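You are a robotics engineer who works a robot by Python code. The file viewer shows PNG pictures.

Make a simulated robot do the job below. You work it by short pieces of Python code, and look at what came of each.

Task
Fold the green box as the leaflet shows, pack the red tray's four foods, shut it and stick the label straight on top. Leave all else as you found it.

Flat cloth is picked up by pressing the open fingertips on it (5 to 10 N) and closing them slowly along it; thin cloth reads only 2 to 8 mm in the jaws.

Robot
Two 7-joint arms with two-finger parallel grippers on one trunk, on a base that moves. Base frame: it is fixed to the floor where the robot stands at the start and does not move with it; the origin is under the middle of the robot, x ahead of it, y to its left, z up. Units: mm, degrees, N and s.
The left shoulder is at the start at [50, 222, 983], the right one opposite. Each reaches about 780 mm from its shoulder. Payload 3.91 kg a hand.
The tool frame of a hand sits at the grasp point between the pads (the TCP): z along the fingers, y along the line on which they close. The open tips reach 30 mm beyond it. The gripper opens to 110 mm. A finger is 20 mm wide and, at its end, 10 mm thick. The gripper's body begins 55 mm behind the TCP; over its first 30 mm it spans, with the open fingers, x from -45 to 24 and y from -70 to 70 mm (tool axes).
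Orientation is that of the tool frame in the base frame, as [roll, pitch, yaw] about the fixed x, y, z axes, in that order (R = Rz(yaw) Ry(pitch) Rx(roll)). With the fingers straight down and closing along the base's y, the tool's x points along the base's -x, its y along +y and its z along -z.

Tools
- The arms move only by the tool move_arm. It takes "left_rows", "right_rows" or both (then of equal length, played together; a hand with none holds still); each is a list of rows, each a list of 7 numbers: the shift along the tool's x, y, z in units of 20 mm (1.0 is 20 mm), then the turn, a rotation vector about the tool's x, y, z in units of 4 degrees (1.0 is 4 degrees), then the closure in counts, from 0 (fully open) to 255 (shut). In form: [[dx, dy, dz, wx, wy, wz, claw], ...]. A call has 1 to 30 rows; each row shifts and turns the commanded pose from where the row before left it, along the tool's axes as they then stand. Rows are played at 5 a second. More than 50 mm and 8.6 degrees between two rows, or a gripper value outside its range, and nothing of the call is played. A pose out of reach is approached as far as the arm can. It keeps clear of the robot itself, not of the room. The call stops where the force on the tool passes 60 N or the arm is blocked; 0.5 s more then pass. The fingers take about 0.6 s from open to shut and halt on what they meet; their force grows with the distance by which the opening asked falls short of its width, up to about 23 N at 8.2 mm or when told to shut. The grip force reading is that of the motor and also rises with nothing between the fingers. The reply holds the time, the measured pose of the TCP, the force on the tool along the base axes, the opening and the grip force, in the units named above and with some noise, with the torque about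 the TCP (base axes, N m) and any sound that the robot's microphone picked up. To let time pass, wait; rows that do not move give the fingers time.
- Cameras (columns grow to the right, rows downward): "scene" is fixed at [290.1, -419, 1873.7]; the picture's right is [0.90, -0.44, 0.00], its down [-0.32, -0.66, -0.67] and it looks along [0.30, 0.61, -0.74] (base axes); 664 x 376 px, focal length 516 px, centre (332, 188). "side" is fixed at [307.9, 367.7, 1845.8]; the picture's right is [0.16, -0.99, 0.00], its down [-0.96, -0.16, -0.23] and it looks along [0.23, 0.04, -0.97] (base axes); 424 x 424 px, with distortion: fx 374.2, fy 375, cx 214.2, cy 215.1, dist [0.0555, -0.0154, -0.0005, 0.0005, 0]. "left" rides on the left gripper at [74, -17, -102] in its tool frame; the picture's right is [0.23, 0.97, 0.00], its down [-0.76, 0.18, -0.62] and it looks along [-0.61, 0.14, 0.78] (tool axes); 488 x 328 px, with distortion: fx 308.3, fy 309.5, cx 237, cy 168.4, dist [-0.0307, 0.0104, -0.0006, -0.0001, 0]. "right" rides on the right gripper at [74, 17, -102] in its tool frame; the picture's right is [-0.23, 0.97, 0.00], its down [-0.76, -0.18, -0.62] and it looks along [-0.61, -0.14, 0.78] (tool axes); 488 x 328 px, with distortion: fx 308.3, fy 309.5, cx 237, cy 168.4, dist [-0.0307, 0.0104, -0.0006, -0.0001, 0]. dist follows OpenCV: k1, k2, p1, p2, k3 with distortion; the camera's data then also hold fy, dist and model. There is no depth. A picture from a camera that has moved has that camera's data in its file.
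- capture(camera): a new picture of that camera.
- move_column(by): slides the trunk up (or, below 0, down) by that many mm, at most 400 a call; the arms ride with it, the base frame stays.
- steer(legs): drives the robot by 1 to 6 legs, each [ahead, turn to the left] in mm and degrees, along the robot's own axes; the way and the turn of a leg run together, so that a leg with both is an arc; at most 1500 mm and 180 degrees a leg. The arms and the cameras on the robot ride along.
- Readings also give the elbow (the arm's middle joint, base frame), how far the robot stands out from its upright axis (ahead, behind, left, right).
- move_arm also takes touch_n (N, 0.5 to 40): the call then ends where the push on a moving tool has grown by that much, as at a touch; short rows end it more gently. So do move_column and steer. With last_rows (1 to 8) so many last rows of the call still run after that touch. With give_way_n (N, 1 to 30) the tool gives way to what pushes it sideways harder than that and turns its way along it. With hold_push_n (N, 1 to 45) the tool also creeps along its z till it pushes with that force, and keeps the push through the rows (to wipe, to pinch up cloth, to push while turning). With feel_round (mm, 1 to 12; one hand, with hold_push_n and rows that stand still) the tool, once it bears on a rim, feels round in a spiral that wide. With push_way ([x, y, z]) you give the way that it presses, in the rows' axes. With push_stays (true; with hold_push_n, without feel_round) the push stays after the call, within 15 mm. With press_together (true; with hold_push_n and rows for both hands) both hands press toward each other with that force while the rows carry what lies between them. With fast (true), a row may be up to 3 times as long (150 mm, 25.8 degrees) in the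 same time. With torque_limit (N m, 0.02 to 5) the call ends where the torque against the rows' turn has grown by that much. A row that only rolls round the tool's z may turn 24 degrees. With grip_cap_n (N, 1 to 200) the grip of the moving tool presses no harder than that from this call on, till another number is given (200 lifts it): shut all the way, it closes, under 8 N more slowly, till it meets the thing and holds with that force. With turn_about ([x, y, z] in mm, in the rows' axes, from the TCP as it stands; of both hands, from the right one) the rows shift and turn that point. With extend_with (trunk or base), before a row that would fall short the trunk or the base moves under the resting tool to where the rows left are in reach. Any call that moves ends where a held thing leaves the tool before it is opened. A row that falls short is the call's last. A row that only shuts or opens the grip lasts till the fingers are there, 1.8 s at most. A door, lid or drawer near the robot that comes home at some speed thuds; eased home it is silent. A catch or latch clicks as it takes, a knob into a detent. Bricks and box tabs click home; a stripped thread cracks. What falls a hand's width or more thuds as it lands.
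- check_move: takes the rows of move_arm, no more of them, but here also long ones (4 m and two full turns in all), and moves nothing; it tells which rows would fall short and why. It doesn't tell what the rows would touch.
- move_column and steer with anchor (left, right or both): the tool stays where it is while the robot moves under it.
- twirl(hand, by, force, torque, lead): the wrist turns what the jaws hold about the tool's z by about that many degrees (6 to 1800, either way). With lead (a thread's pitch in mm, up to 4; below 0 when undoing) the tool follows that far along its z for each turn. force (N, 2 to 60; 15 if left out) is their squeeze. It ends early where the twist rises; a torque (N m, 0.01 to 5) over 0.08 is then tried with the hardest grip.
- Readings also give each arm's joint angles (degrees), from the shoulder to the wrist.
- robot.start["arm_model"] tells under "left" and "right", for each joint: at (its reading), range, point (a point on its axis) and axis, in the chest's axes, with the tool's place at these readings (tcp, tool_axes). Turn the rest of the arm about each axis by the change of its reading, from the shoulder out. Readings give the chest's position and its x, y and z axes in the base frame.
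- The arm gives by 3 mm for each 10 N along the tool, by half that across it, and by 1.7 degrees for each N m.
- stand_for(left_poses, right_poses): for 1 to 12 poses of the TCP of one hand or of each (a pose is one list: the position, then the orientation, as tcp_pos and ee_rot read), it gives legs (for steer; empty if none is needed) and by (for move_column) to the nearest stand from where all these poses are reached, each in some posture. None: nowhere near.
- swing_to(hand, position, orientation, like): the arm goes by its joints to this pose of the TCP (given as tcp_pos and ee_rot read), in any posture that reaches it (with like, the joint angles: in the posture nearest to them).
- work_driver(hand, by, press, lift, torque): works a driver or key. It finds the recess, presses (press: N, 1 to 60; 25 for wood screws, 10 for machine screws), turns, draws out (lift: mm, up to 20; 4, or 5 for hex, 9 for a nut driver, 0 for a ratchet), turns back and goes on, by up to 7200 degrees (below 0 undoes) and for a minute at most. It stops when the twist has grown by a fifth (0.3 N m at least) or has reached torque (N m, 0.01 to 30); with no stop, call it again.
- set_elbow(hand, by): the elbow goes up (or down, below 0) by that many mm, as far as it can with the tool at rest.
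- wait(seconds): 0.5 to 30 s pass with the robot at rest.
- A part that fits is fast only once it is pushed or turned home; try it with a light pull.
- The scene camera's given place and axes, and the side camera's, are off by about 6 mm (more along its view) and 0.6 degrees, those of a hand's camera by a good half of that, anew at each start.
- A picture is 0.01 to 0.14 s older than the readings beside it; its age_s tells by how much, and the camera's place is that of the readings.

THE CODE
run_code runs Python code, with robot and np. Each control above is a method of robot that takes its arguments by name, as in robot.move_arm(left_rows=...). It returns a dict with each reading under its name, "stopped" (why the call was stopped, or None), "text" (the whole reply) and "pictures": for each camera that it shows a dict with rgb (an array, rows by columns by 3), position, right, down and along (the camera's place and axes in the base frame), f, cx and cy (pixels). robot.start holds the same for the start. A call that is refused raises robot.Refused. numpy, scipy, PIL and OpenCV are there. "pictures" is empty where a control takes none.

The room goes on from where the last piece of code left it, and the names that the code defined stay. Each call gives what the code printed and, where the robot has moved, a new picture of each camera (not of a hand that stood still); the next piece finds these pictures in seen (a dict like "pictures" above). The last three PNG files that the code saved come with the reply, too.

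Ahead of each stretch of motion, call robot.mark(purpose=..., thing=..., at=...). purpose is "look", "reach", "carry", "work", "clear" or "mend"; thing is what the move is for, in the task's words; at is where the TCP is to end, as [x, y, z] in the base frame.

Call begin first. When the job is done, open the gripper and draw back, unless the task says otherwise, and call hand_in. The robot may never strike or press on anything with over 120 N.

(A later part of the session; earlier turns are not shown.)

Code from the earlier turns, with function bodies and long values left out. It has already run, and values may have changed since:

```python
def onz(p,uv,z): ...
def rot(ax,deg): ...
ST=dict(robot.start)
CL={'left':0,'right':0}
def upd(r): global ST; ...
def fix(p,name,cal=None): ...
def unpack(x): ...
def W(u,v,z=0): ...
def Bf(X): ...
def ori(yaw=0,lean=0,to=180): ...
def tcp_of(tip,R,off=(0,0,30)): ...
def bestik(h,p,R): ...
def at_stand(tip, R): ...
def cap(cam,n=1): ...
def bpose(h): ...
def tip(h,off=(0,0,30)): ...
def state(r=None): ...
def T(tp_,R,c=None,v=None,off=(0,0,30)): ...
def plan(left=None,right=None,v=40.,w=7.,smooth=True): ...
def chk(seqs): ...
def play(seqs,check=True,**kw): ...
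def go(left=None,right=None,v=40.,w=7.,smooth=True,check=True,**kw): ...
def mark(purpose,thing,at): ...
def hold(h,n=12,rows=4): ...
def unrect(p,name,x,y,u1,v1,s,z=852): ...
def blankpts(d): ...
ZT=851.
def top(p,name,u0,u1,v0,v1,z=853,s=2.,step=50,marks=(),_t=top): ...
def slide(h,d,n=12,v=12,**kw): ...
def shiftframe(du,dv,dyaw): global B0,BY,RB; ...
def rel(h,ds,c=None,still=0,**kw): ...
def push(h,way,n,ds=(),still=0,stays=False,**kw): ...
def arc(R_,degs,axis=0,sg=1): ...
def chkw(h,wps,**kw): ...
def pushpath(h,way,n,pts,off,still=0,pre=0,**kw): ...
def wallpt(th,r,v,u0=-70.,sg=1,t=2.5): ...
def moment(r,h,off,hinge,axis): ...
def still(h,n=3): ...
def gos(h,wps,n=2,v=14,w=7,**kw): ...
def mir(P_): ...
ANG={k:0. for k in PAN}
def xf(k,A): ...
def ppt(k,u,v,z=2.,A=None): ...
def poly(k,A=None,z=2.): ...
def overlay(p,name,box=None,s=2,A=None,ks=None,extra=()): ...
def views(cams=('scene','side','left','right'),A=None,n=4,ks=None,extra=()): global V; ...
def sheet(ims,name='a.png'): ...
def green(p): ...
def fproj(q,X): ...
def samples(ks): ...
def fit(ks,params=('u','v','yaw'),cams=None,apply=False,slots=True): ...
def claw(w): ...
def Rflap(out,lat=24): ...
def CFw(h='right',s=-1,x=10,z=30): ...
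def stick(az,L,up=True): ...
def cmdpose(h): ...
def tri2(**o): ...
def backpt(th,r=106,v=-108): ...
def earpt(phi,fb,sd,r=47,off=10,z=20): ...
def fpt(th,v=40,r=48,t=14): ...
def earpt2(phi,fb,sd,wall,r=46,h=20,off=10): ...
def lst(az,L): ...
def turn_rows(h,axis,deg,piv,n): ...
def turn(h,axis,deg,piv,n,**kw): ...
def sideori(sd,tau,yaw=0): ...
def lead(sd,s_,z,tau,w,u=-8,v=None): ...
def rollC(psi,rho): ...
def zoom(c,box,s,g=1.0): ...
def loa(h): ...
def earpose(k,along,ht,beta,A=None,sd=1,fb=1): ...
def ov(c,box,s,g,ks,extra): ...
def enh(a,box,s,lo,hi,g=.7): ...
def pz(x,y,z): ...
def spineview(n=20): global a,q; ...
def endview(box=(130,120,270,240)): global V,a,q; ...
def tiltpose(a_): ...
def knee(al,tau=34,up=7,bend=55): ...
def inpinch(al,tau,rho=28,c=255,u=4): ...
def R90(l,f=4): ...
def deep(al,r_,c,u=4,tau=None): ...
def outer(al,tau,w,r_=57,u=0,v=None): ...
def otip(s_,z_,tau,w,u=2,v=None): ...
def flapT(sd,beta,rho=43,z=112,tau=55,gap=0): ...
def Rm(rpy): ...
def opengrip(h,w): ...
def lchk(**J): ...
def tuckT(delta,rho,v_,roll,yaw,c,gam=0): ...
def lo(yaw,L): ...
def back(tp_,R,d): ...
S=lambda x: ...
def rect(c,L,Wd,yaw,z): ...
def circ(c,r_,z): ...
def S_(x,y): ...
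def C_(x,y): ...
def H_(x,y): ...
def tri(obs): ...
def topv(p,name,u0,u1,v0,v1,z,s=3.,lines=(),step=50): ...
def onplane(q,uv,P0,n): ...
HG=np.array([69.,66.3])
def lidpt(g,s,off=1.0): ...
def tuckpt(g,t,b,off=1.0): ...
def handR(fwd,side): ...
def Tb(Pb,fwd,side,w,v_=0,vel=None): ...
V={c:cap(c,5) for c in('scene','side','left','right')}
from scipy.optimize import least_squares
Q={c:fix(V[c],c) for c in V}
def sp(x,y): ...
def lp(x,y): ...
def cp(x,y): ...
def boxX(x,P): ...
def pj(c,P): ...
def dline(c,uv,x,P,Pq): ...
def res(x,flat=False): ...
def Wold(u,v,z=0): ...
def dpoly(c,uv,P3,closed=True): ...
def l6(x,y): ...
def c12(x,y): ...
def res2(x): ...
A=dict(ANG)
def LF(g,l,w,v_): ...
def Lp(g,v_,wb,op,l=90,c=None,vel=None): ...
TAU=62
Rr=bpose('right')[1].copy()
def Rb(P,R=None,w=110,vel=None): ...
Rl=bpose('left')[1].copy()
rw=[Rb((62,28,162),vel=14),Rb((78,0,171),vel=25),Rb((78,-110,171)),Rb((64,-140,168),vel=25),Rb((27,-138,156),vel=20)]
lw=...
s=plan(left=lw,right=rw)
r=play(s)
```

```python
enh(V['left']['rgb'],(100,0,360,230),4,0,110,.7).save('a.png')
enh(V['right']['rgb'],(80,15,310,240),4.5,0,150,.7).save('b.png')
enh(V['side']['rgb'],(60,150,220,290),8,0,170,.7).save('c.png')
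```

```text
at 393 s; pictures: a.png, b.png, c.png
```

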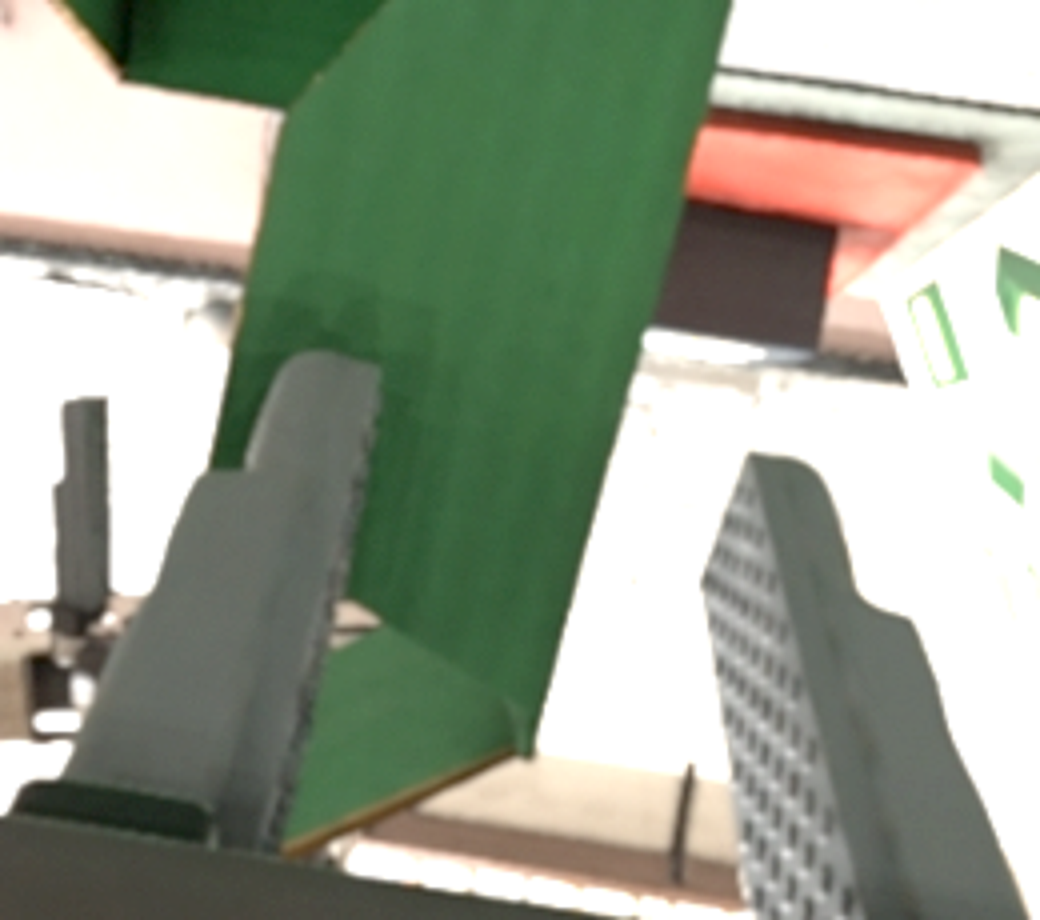

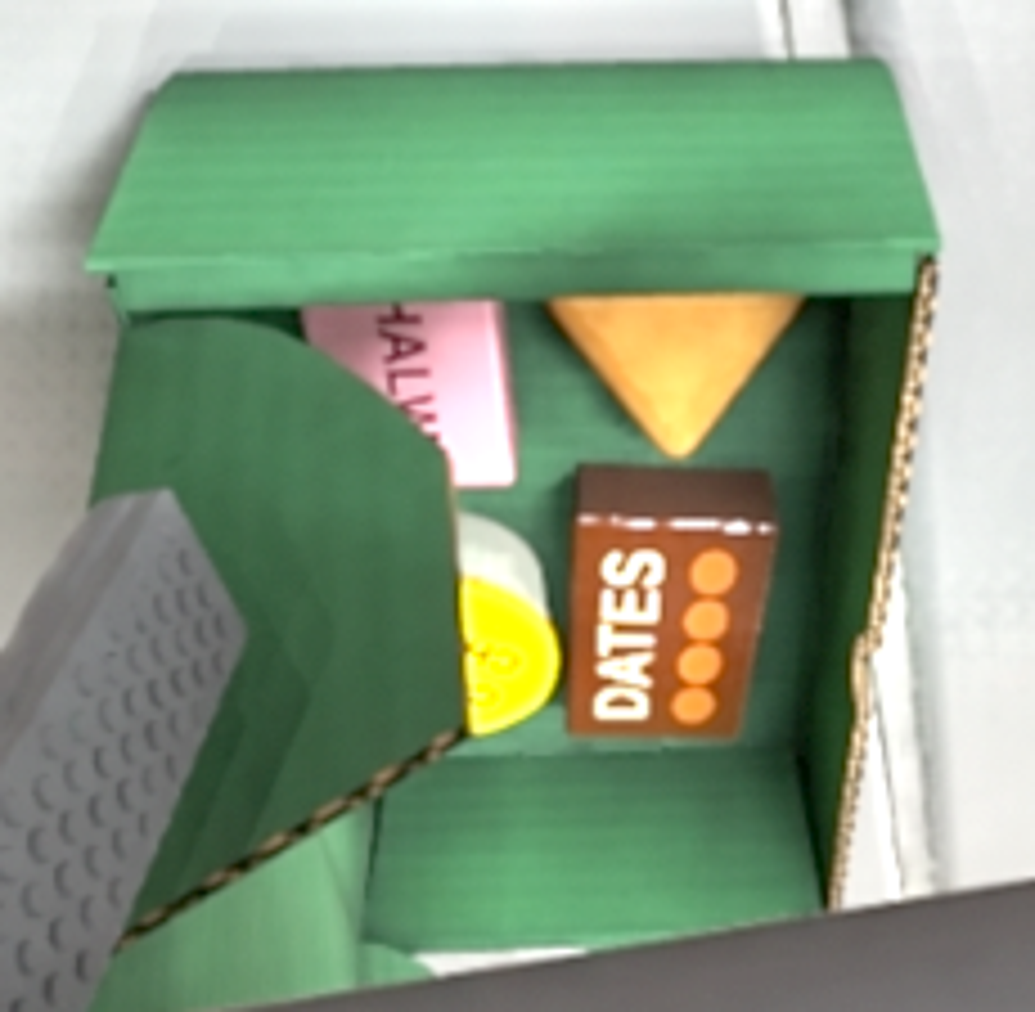

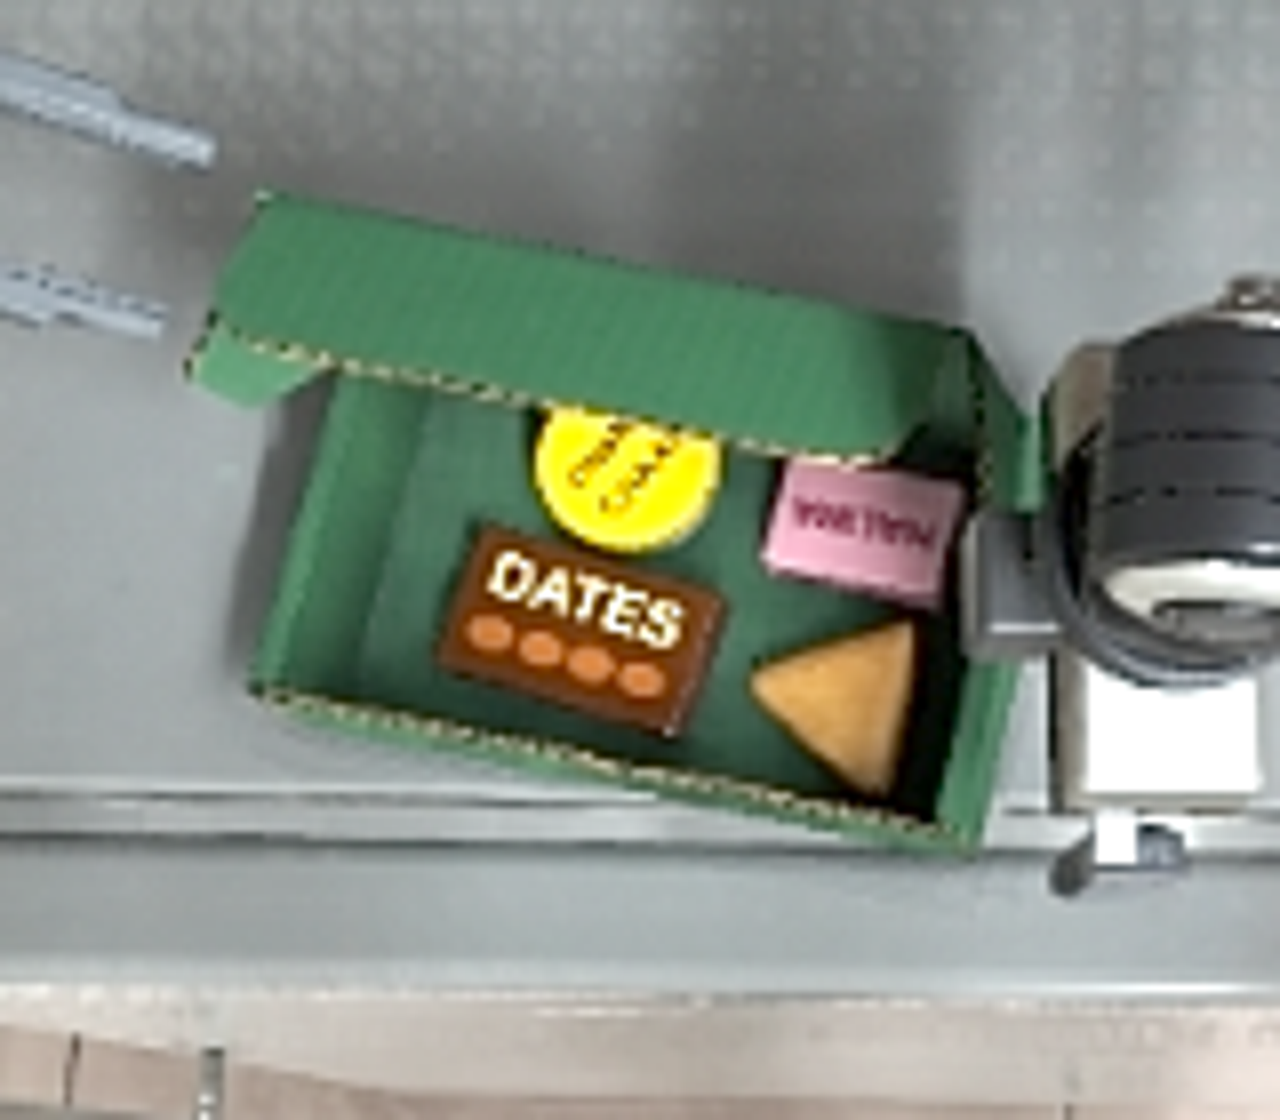

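```python
Q={c:fix(V[c],c) for c in V}
def l4(x,y): return np.array((100+x/4-.5,y/4-.5))
def r45(x,y): return np.array((80+x/4.5-.5,15+y/4.5-.5))
def res3(x):
    A=dict(ANG);A.update(lid=x[0],tuck=x[1],fL=x[2],fR=x[3],back=x[4]);r=[]
    fl=poly('fL',A);fr=poly('fR',A);tk=poly('tuck',A);ld=poly('lid',A)
    nb=np.array([1.2,1.2,0])
    for uv in[(733,0),(640,360),(535,750)]: r.append(dpoly('left',l4(*uv),ld[1:3]+nb,False)*.5)
    for uv in[(270,180),(215,450)]: r.append(dpoly('left',l4(*uv),fl[9:11],False)*.5)
    r.append(dpoly('left',l4(400,800),tk[1:3],False)*.3)
    r+=list((pj('right',fr[-2])[0]-r45(465,735))*.5)+list((pj('right',fr[-3])[0]-r45(447,455))*.5)
    for uv in[(125,945),(300,835)]: r.append(dpoly('right',r45(*uv),fr[-2:],False)*.5)
    r.append(dpoly('right',r45(92,495),ld[[3,0]]+[1.2,-1.2,0],False)*.5)
    r+=list(pj('side',fl[-2])[0]-sp(187,378))+list(pj('side',fl[-3])[0]-sp(250,406))
    for uv in[(300,357),(800,452)]: r.append(dpoly('side',np.array(sp(*uv)),tk[4:6],False))
    for uv in[(300,197),(900,315)]: r.append(dpoly('side',np.array(sp(*uv)),tk[:2]+[1,0,.5],False))
    r.append((x[4]-91.4)*.5)
    return np.array(r)
s=least_squares(res3,[5,50,77,77,91.4]);print(s.x.round(1),s.fun.round(1))
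ANG.update(lid=s.x[0],tuck=s.x[1],fL=s.x[2],fR=s.x[3],back=s.x[4]);print(poly('lid').round(1))
```

```text
[ 3.9 52.5 71.2 75.9 92.2] [ 0.6  0.8  1.6 -1.3 -1.1  1.   0.5 -0.6  0.9  1.4 -2.6 -1.2  1.2 -0.5  0.7 -1.3  0.4  0.2 -0.7  0.4  0.8  0.4]
[[  67.6 -103.    66.3]
 [  67.6  103.    66.3]
 [  53.4  103.   200.2]
 [  53.4 -103.   200.2]]
at 393 s; pictures: none, as the robot has not moved
```

```python
HG=np.array([67.8,66.3]);g0=6
def Rf(g,s_=109,vel=None):
    P=LF(g,90,43,-s_);return Rb(P+[0,0,2],vel=vel)
lw=[Lp(g0,122,-5,42,vel=12),Lp(g0,100,-4,42,vel=10),Lp(g0,76,-3,40,vel=10),Lp(g0,66,-2.5,30,vel=5),Lp(g0,59,-2.5,18,vel=4)]
rw=[Rf(g0,126,vel=10),Rf(g0,115,vel=4),Rf(g0,108,vel=1.2)]
s=plan(left=lw,right=rw);print(len(s['left']),chk(s))
s={h:x+[x[-1]] for h,x in s.items()}
mark('work','green box lid flaps',lw[-1][0])
r=play(s,grip_cap_n=12);state(r)
A=dict(ANG);A.update(fL=160,fR=98)
views(A=A)
```

```text
11 every row is in reach
t=396.3 left joints allow a turn about the tool's z of: [90.0, -270.0] | right joints allow a turn about the tool's z of: [170.0, -170.0]
 left tip=[ 53.  59. 153.] z=[0.05, -0.88, -0.47] y=[0.99, -0.0, 0.11] F=[0.2 1.7 0.3] w=21.8 g=0.6 q=[62, 27, -48, 62, 116, -90, -86]
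 right tip=[ -37.6 -119.3  153. ] z=[-0.04, 0.2, -0.98] y=[-0.97, -0.22, -0.01] F=[-0.1 -0.6  0.3] w=109.8 g=0.0 q=[77, 37, -69, 121, 87, -94, -1]
at 396 s; pictures: scene, right, left, side, a.png
```

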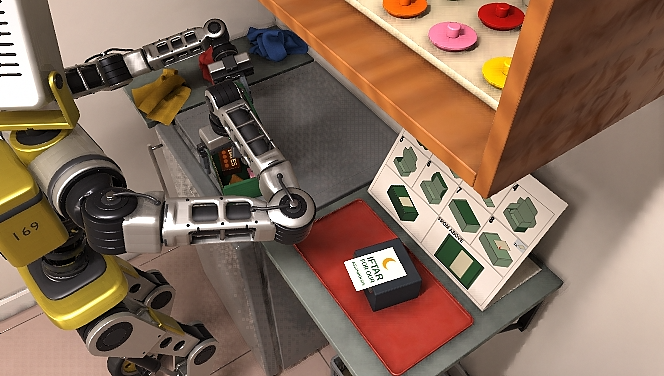

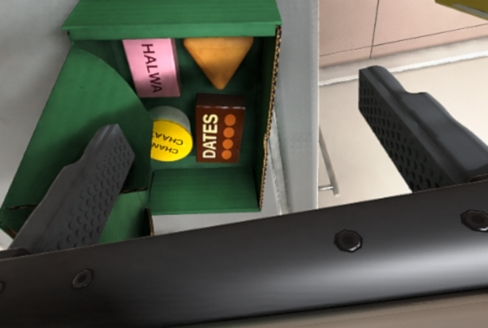

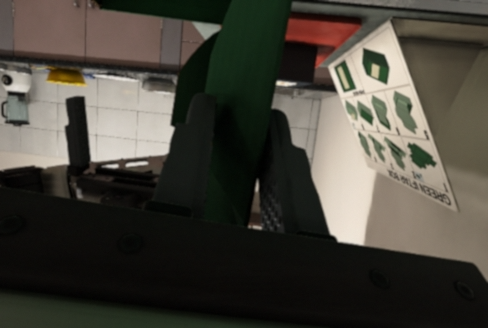

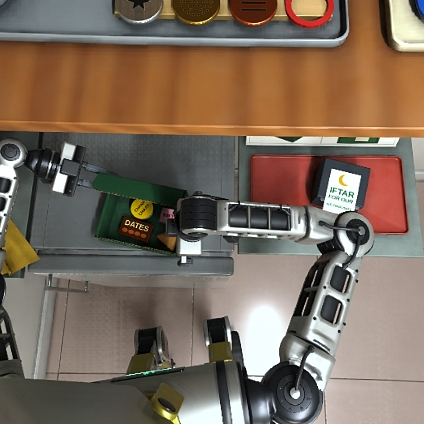

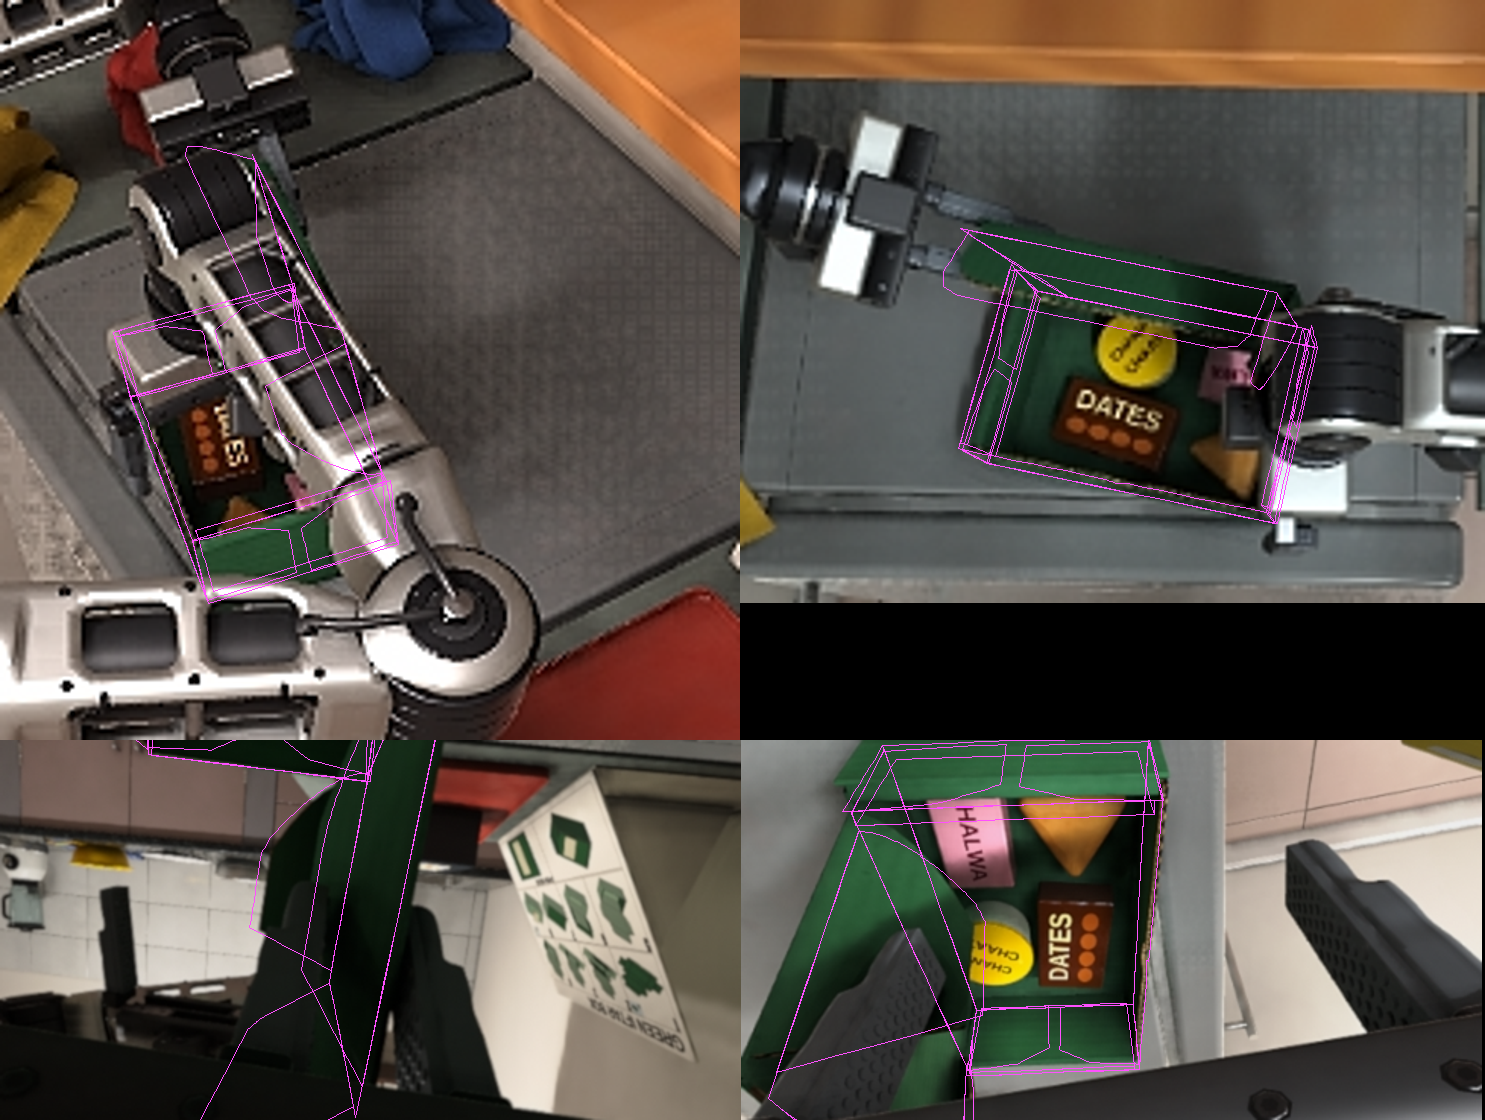

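```python
enh(V['left']['rgb'],(80,0,340,230),4,0,80,.7).save('a.png')
enh(V['right']['rgb'],(0,0,310,250),4,0,150,.7).save('b.png')
enh(V['side']['rgb'],(60,150,220,290),8,0,170,.7).save('c.png')
```

```text
at 396 s; pictures: a.png, b.png, c.png
```

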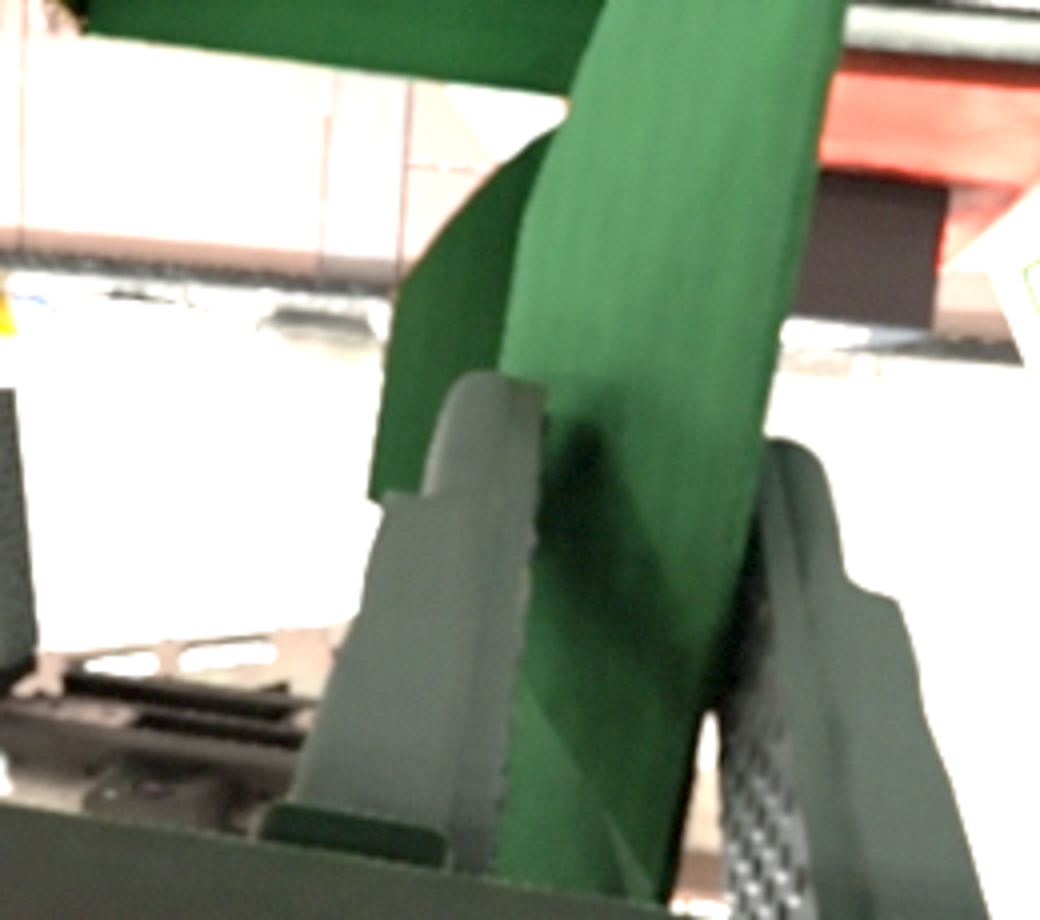

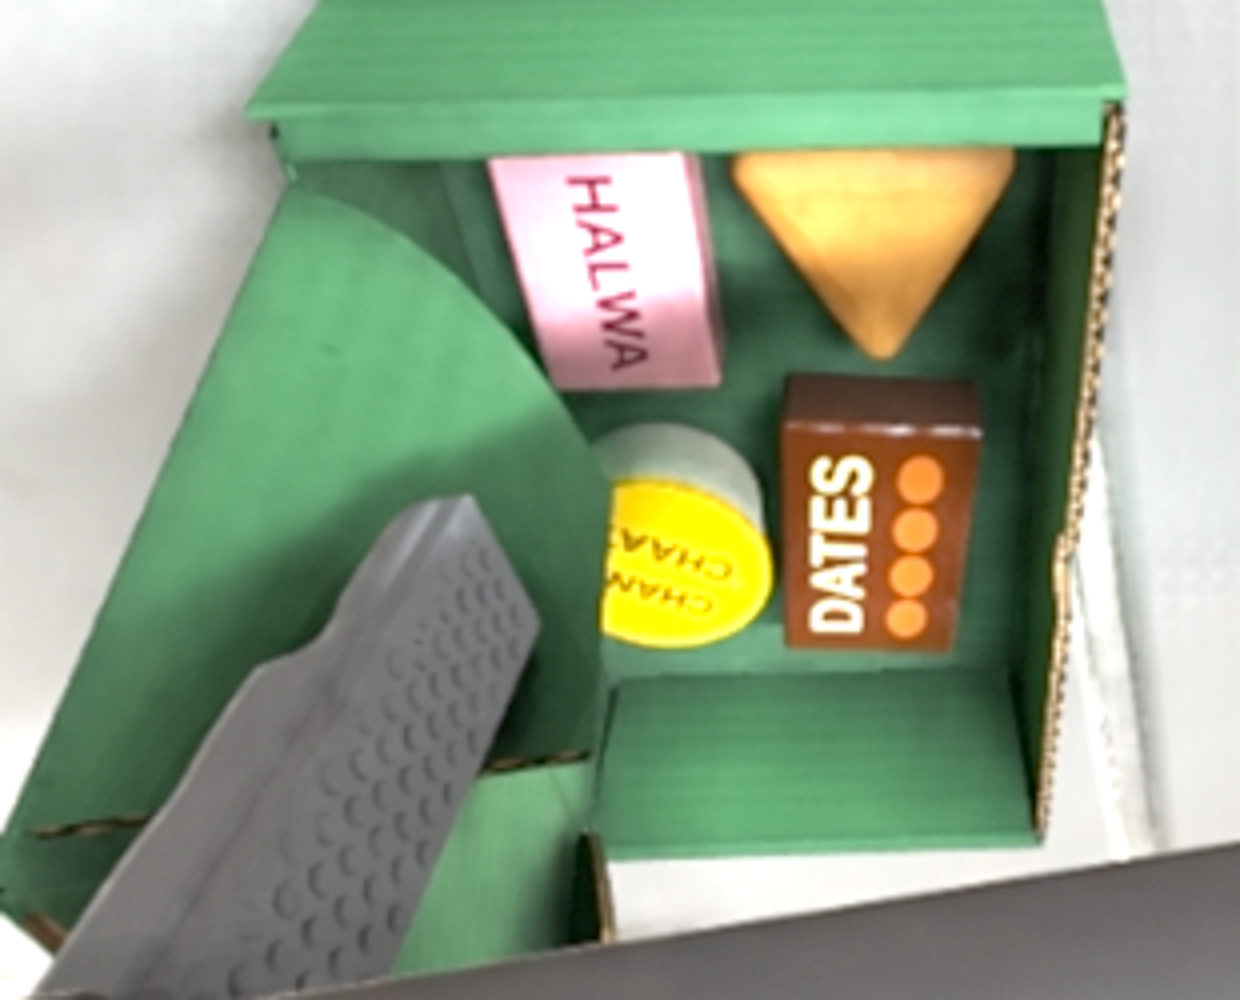

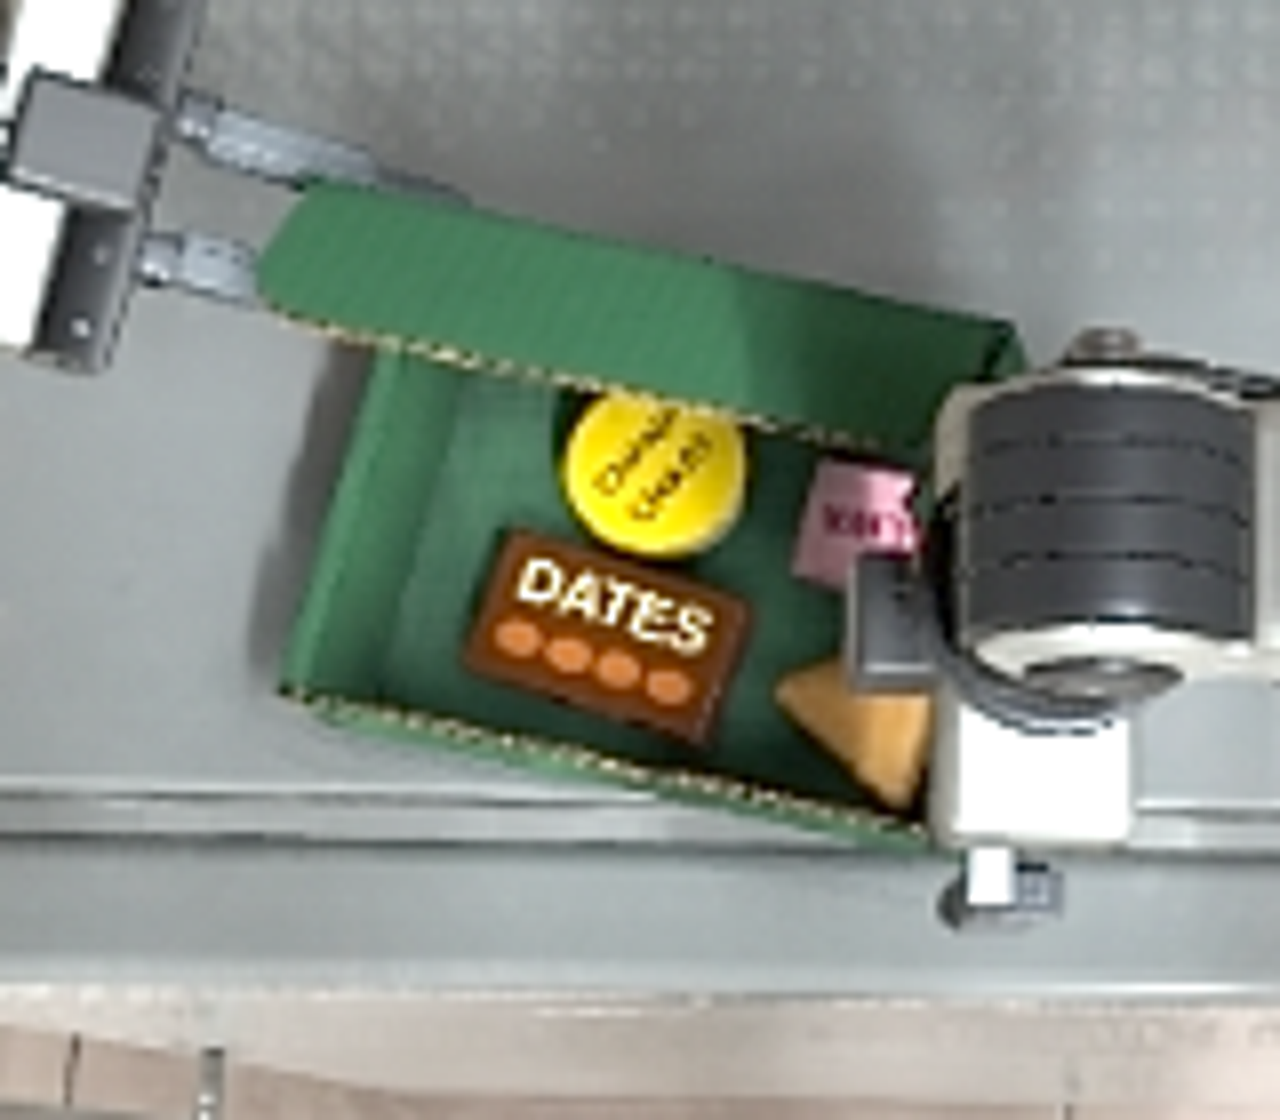

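```python
Q={c:fix(V[c],c) for c in V}
def Z(x0,y0,s): return lambda x,y: np.array((x0+x/s-.5,y0+y/s-.5))
def fitbox(pts,lines,names=(),x0=(0,0,0),prior=None,show=True):
    """pts: (cam,uv,fn(A)->P,w); lines: (cam,uv,fn(A)->polyline,w). Fits du,dv,yaw and named angles"""
    def res(x):
        A=dict(ANG);A.update(zip(names,x[3:]));X=[x[0],x[1],0,x[2],0,0];r=[]
        for c,uv,fn,w in pts: r+=list((pj(c,boxX(X,fn(A) if callable(fn) else fn))[0]-uv)*w)
        for c,uv,fn,w in lines: r.append(dpoly(c,np.array(uv,float),boxX(X,fn(A) if callable(fn) else fn),False)*w)
        for k,(m,w) in (prior or {}).items(): r.append((A[k]-m)*w)
        return np.array(r)
    s=least_squares(res,list(x0)+[ANG[k] for k in names])
    if show: print(s.x.round(1),s.fun.round(1))
    return s.x
r4=Z(0,0,4);l4=Z(80,0,4)
ANG.update(fL=140,fR=100)
pts=[('right',r4(246,110),(70,-114.2,66.5),.5),('right',r4(1127,88),(-70,-114.2,66.5),.5),('right',r4(1040,838),(-70,112,66.3),.5),('side',sp(285,690),(-70,112,66.3),1),
 ('right',r4(588,755),lambda A:poly('fR',A)[-2],.5),('right',r4(612,485),lambda A:poly('fR',A)[-3],.5),('left',l4(368,495),lambda A:poly('fR',A)[-2],.3)]
lines=[('side',sp(900,828),[(-70,112,66.3),(-70,-112,66.3)],1),('side',sp(372,355),[(-70,114.2,66.5),(70,114.2,66.5)],1),('right',r4(640,860),[(-70,114.2,66.5),(70,114.2,66.5)],.5),
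 ('right',r4(200,385),lambda A:poly('lid',A)[[3,0]]+[1.2,-1.2,0],.5),('right',r4(5,830),lambda A:poly('lid',A)[[3,0]]+[1.2,-1.2,0],.5),
 ('left',l4(845,10),lambda A:poly('lid',A)[1:3]+[1.2,1.2,0],.4),('left',l4(700,720),lambda A:poly('lid',A)[1:3]+[1.2,1.2,0],.4),
 ('left',l4(518,240),lambda A:poly('fL',A)[9:11],.4),('left',l4(500,365),lambda A:poly('fL',A)[9:11],.4),
 ('side',sp(350,333),lambda A:poly('tuck',A)[4:6],1),('side',sp(850,440),lambda A:poly('tuck',A)[4:6],1),('side',sp(600,232),lambda A:poly('tuck',A)[:2]+[1,0,.5],1)]
nm=('lid','back','fL','fR','tuck');x=fitbox(pts,lines,nm,(0,-10,0),{'back':(92,.5)})
shiftframe(*x[:3]);ANG.update(zip(nm,x[3:]));state();print(poly('lid').round(1))
```

```text
[  0.1  -9.4  -0.5   2.5  92.1 154.9 109.7  47.9] [ 0.1  1.1 -0.6  0.8  0.7  0.6  0.2  0.6  1.5 -1.   0.9  1.5 -0.9  0.7  0.  -0.9  0.1  1.4  1.3 -0.2  0.9  0.1 -0.1 -0.   0.   1.9  0.1]
 left tip=[ 52.3  68.9 153. ] z=[0.05, -0.88, -0.47] y=[0.99, 0.0, 0.11] F=[0.2 1.7 0.3] w=21.8 g=0.6 q=[62, 27, -48, 62, 116, -90, -86]
 right tip=[ -36.8 -110.2  153. ] z=[-0.04, 0.2, -0.98] y=[-0.97, -0.23, -0.01] F=[-0.1 -0.6  0.3] w=109.8 g=0.0 q=[77, 37, -69, 121, 87, -94, -1]
[[  67.6 -103.    66.3]
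 [  67.6  103.    66.3]
 [  56.8  103.   200.5]
 [  56.8 -103.   200.5]]
at 396 s; pictures: none, as the robot has not moved
```

```python
p,R=bpose('left')
rows=[[0,2.5/20,0,0,0,0,claw(13)],[0,2.5/20,0,0,0,0,claw(7)],[0,1.5/20,0,0,0,0,255],[0,0,0,0,0,0,255],[0,0,0,0,0,0,255]]
CL['left']=255
r=upd(robot.move_arm(left_rows=rows,grip_cap_n=12));state(r)
A=dict(ANG);A.update(fL=175)
views(A=A)
```

```text
t=397.4 left joints allow a turn about the tool's z of: [90.0, -270.0]
 left tip=[ 59.   69.4 154.6] z=[0.05, -0.88, -0.47] y=[0.99, -0.0, 0.1] F=[-2.3  1.  -0.3] w=7.1 g=11.1 q=[63, 26, -48, 59, 115, -91, -86]
 right tip=[ -36.7 -110.1  153.1] z=[-0.04, 0.2, -0.98] y=[-0.97, -0.23, -0.01] F=[ 0.6 -2.1  0.6] w=109.9 g=0.4 q=[77, 37, -69, 121, 87, -94, -1]
at 397 s; pictures: scene, left, side, a.png
```

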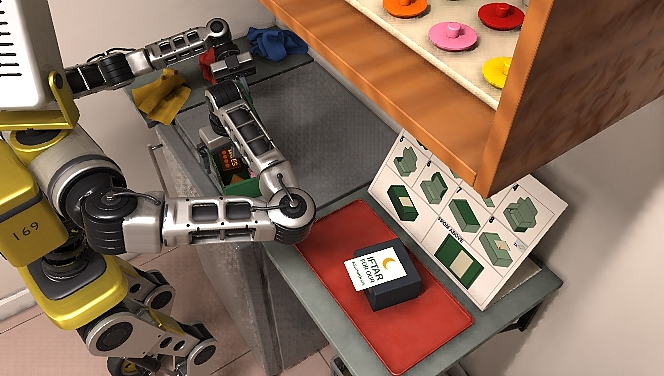

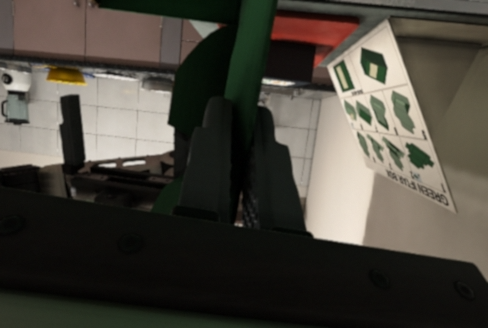

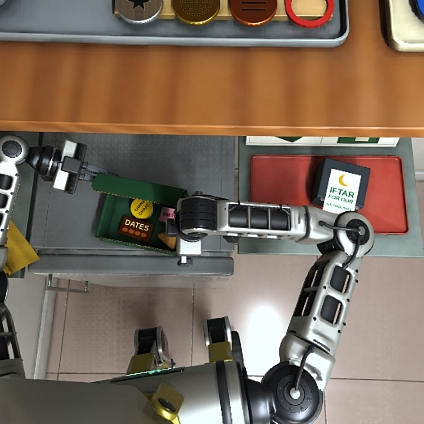

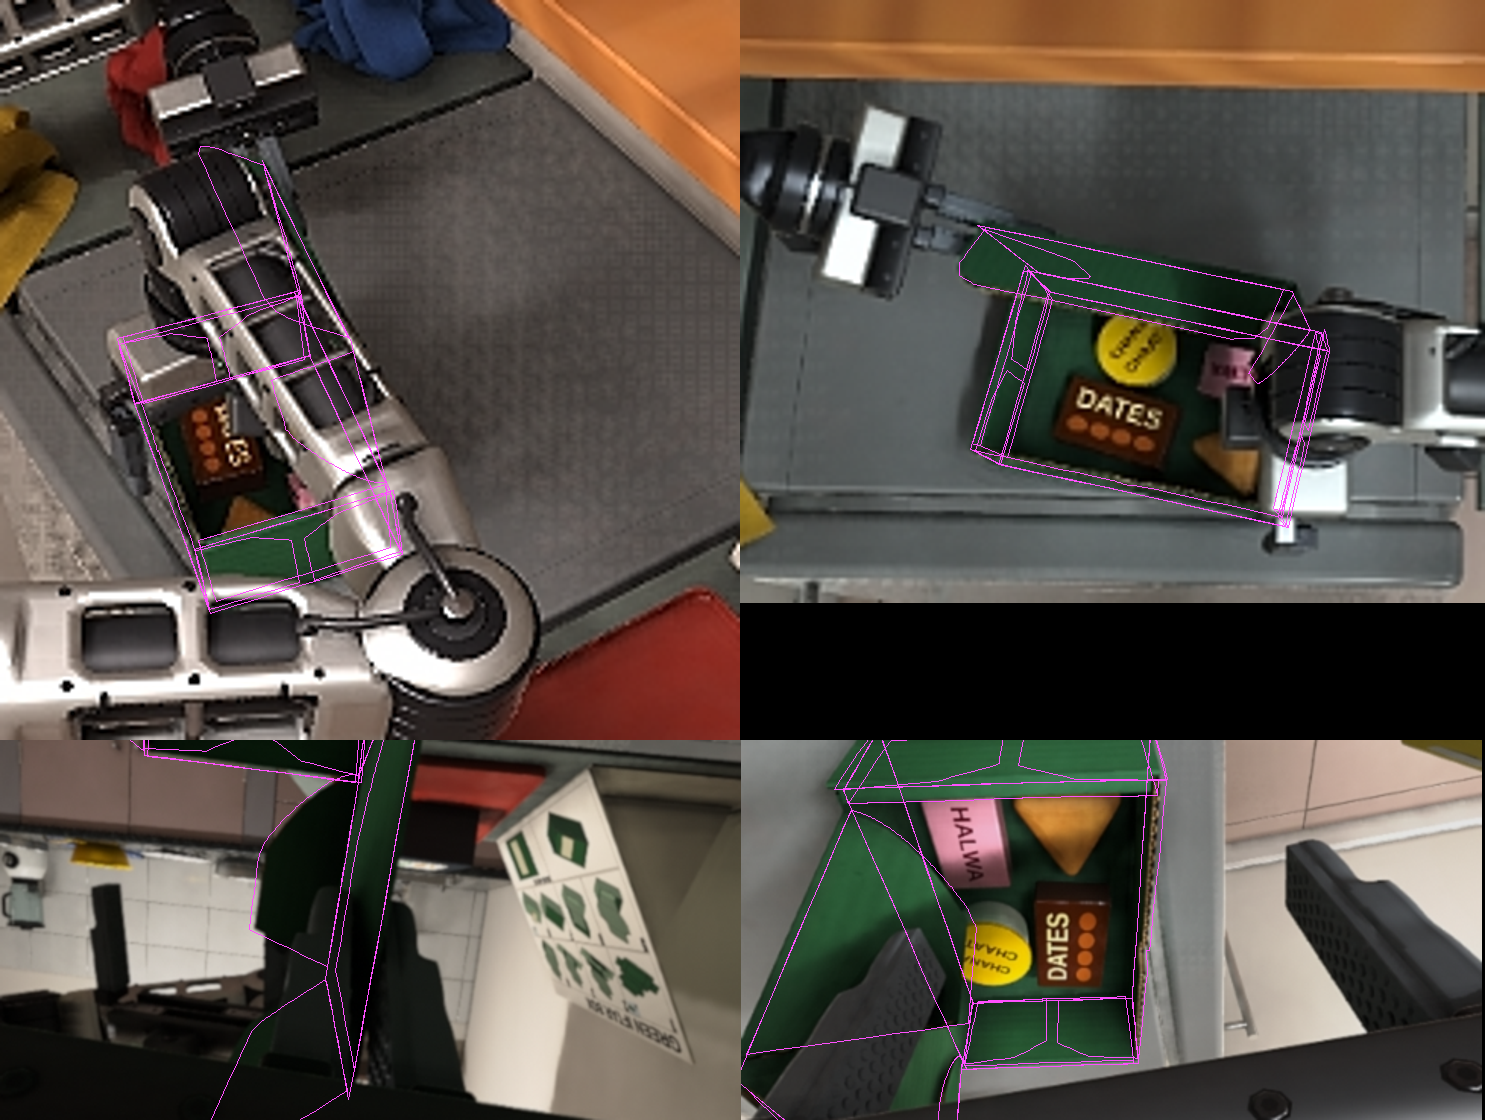

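```python
HG=np.array([67.6,66.3]);g0=5.0
pL0,RL0=bpose('left');pL0=pL0.copy();RL0=RL0.copy();H3=np.array([HG[0],0,HG[1]])
def Lrot(g,dz=0,vel=None):
    Ry=rot([0,1,0],-(g-g0));w=(H3+Ry@(pL0-H3)+[0,0,dz],Ry@RL0,255);return w if vel is None else w+(vel,)
gs=np.linspace(5,51,11)[1:]
sq={'left':[Lrot(g,-min(1,(g-5)/15))[:3] for g in gs],'right':[Rb(LF(g,90,np.interp(g,[5,51],[43,38]),-np.interp(g,[5,15,51],[100,108,109]))+[0,0,2])[:3] for g in gs]}
print(chk(sq))
mark('work','green box lid',sq['left'][-1][0])
r=play(sq,touch_n=12);state(r);print(Bf(ST['left_elbow']))
ANG.update(lid=49,fL=173,fR=95)
views()
```

```text
every row is in reach
t=401.3 left joints allow a turn about the tool's z of: [50.0, -320.0] | right joints allow a turn about the tool's z of: [170.0, -180.0]
 left tip=[ -2.4  69.5 120.3] z=[0.38, -0.88, -0.29] y=[0.62, 0.0, 0.79] F=[1.2 0.3 3. ] w=7.3 g=10.6 q=[32, 42, -34, 93, 117, -65, -126]
 right tip=[ -81.7 -123.7   93.6] z=[-0.05, 0.21, -0.98] y=[-0.97, -0.22, -0.0] F=[-0.2 -0.1 -0.4] w=109.8 g=0.0 q=[69, 38, -74, 130, 78, -90, 6]
[-372.5  278.7  149.4]
at 401 s; pictures: scene, right, left, side, a.png
```

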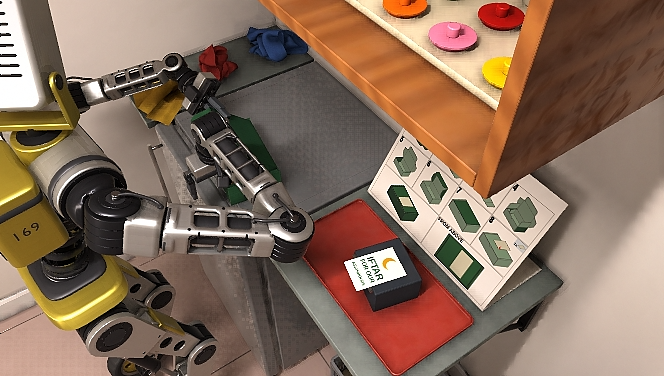

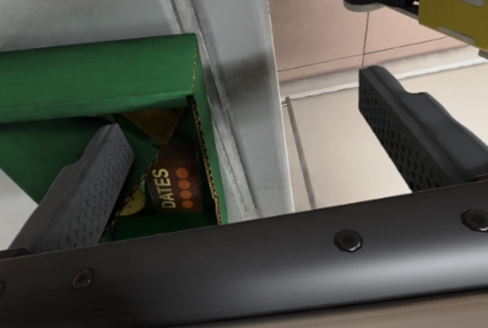

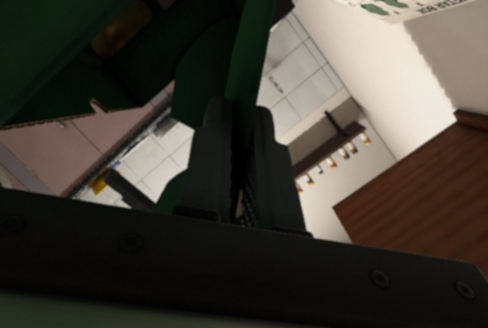

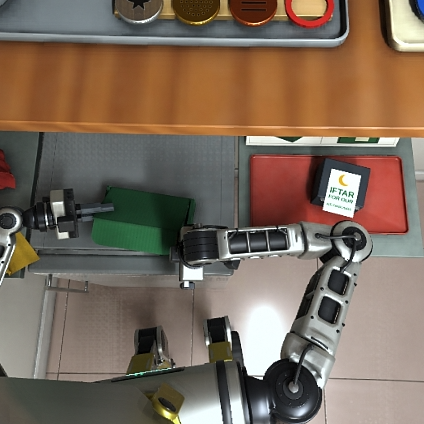

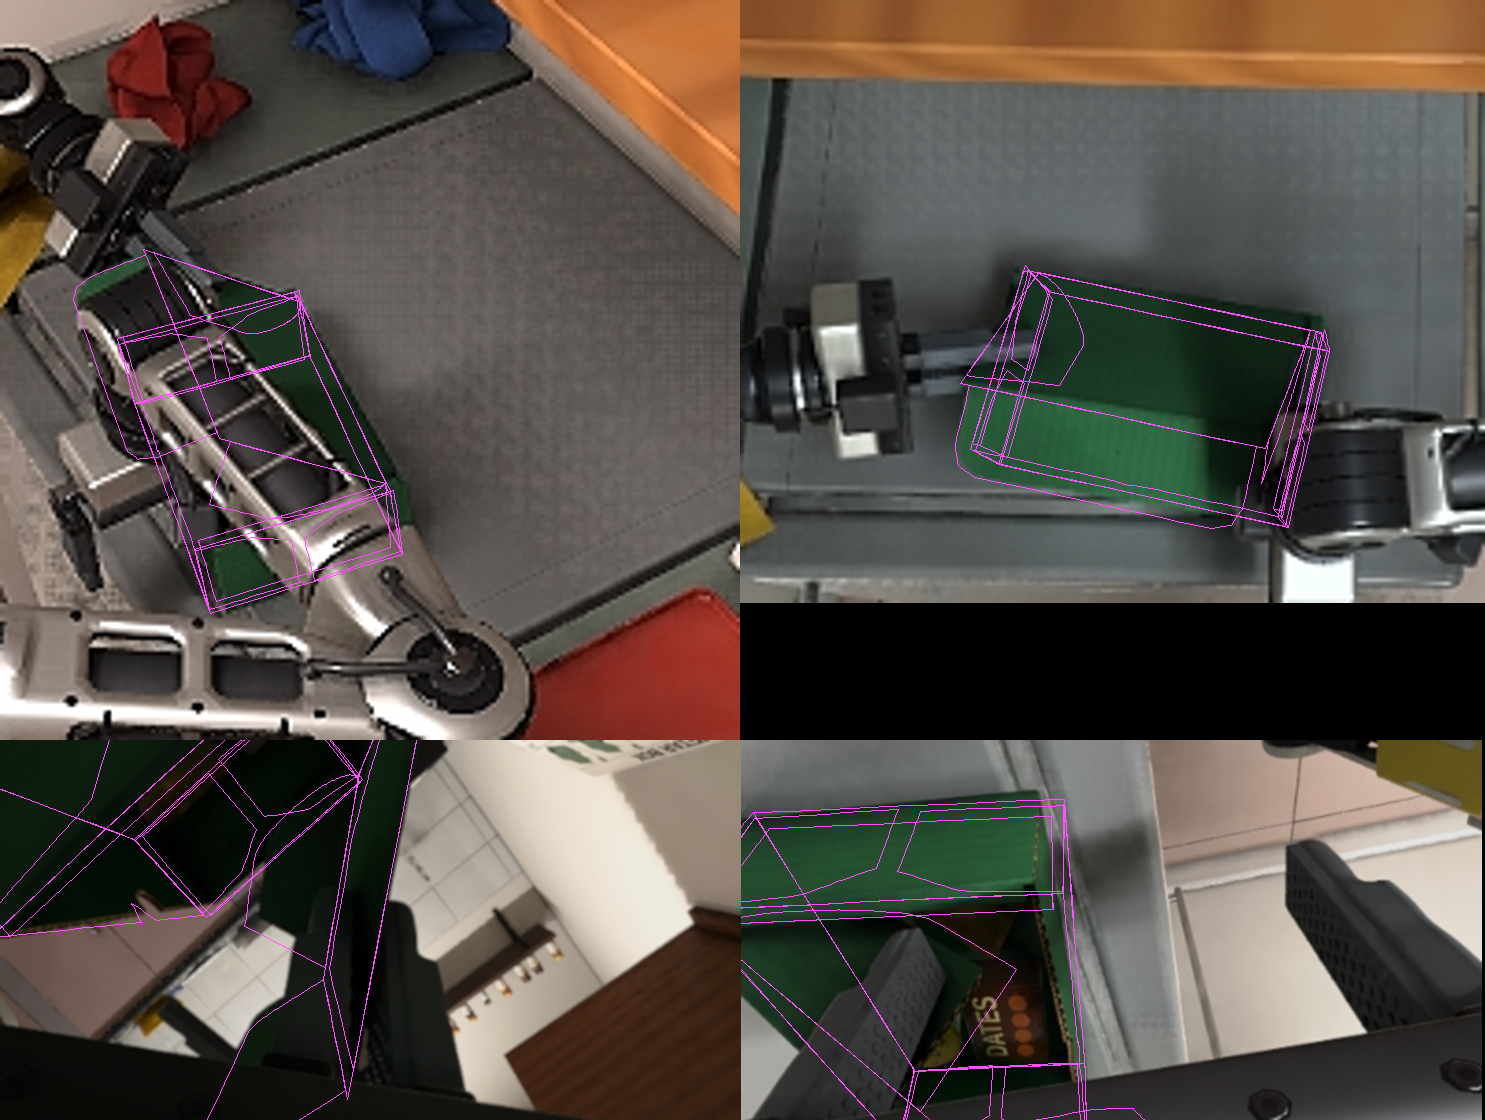

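```python
enh(V['left']['rgb'],(0,0,310,230),4,0,70,.7).save('a.png')
enh(V['right']['rgb'],(0,0,310,250),4,0,110,.7).save('b.png')
enh(V['side']['rgb'],(60,150,220,290),8,0,170,.7).save('c.png')
```

```text
at 401 s; pictures: a.png, b.png, c.png
```

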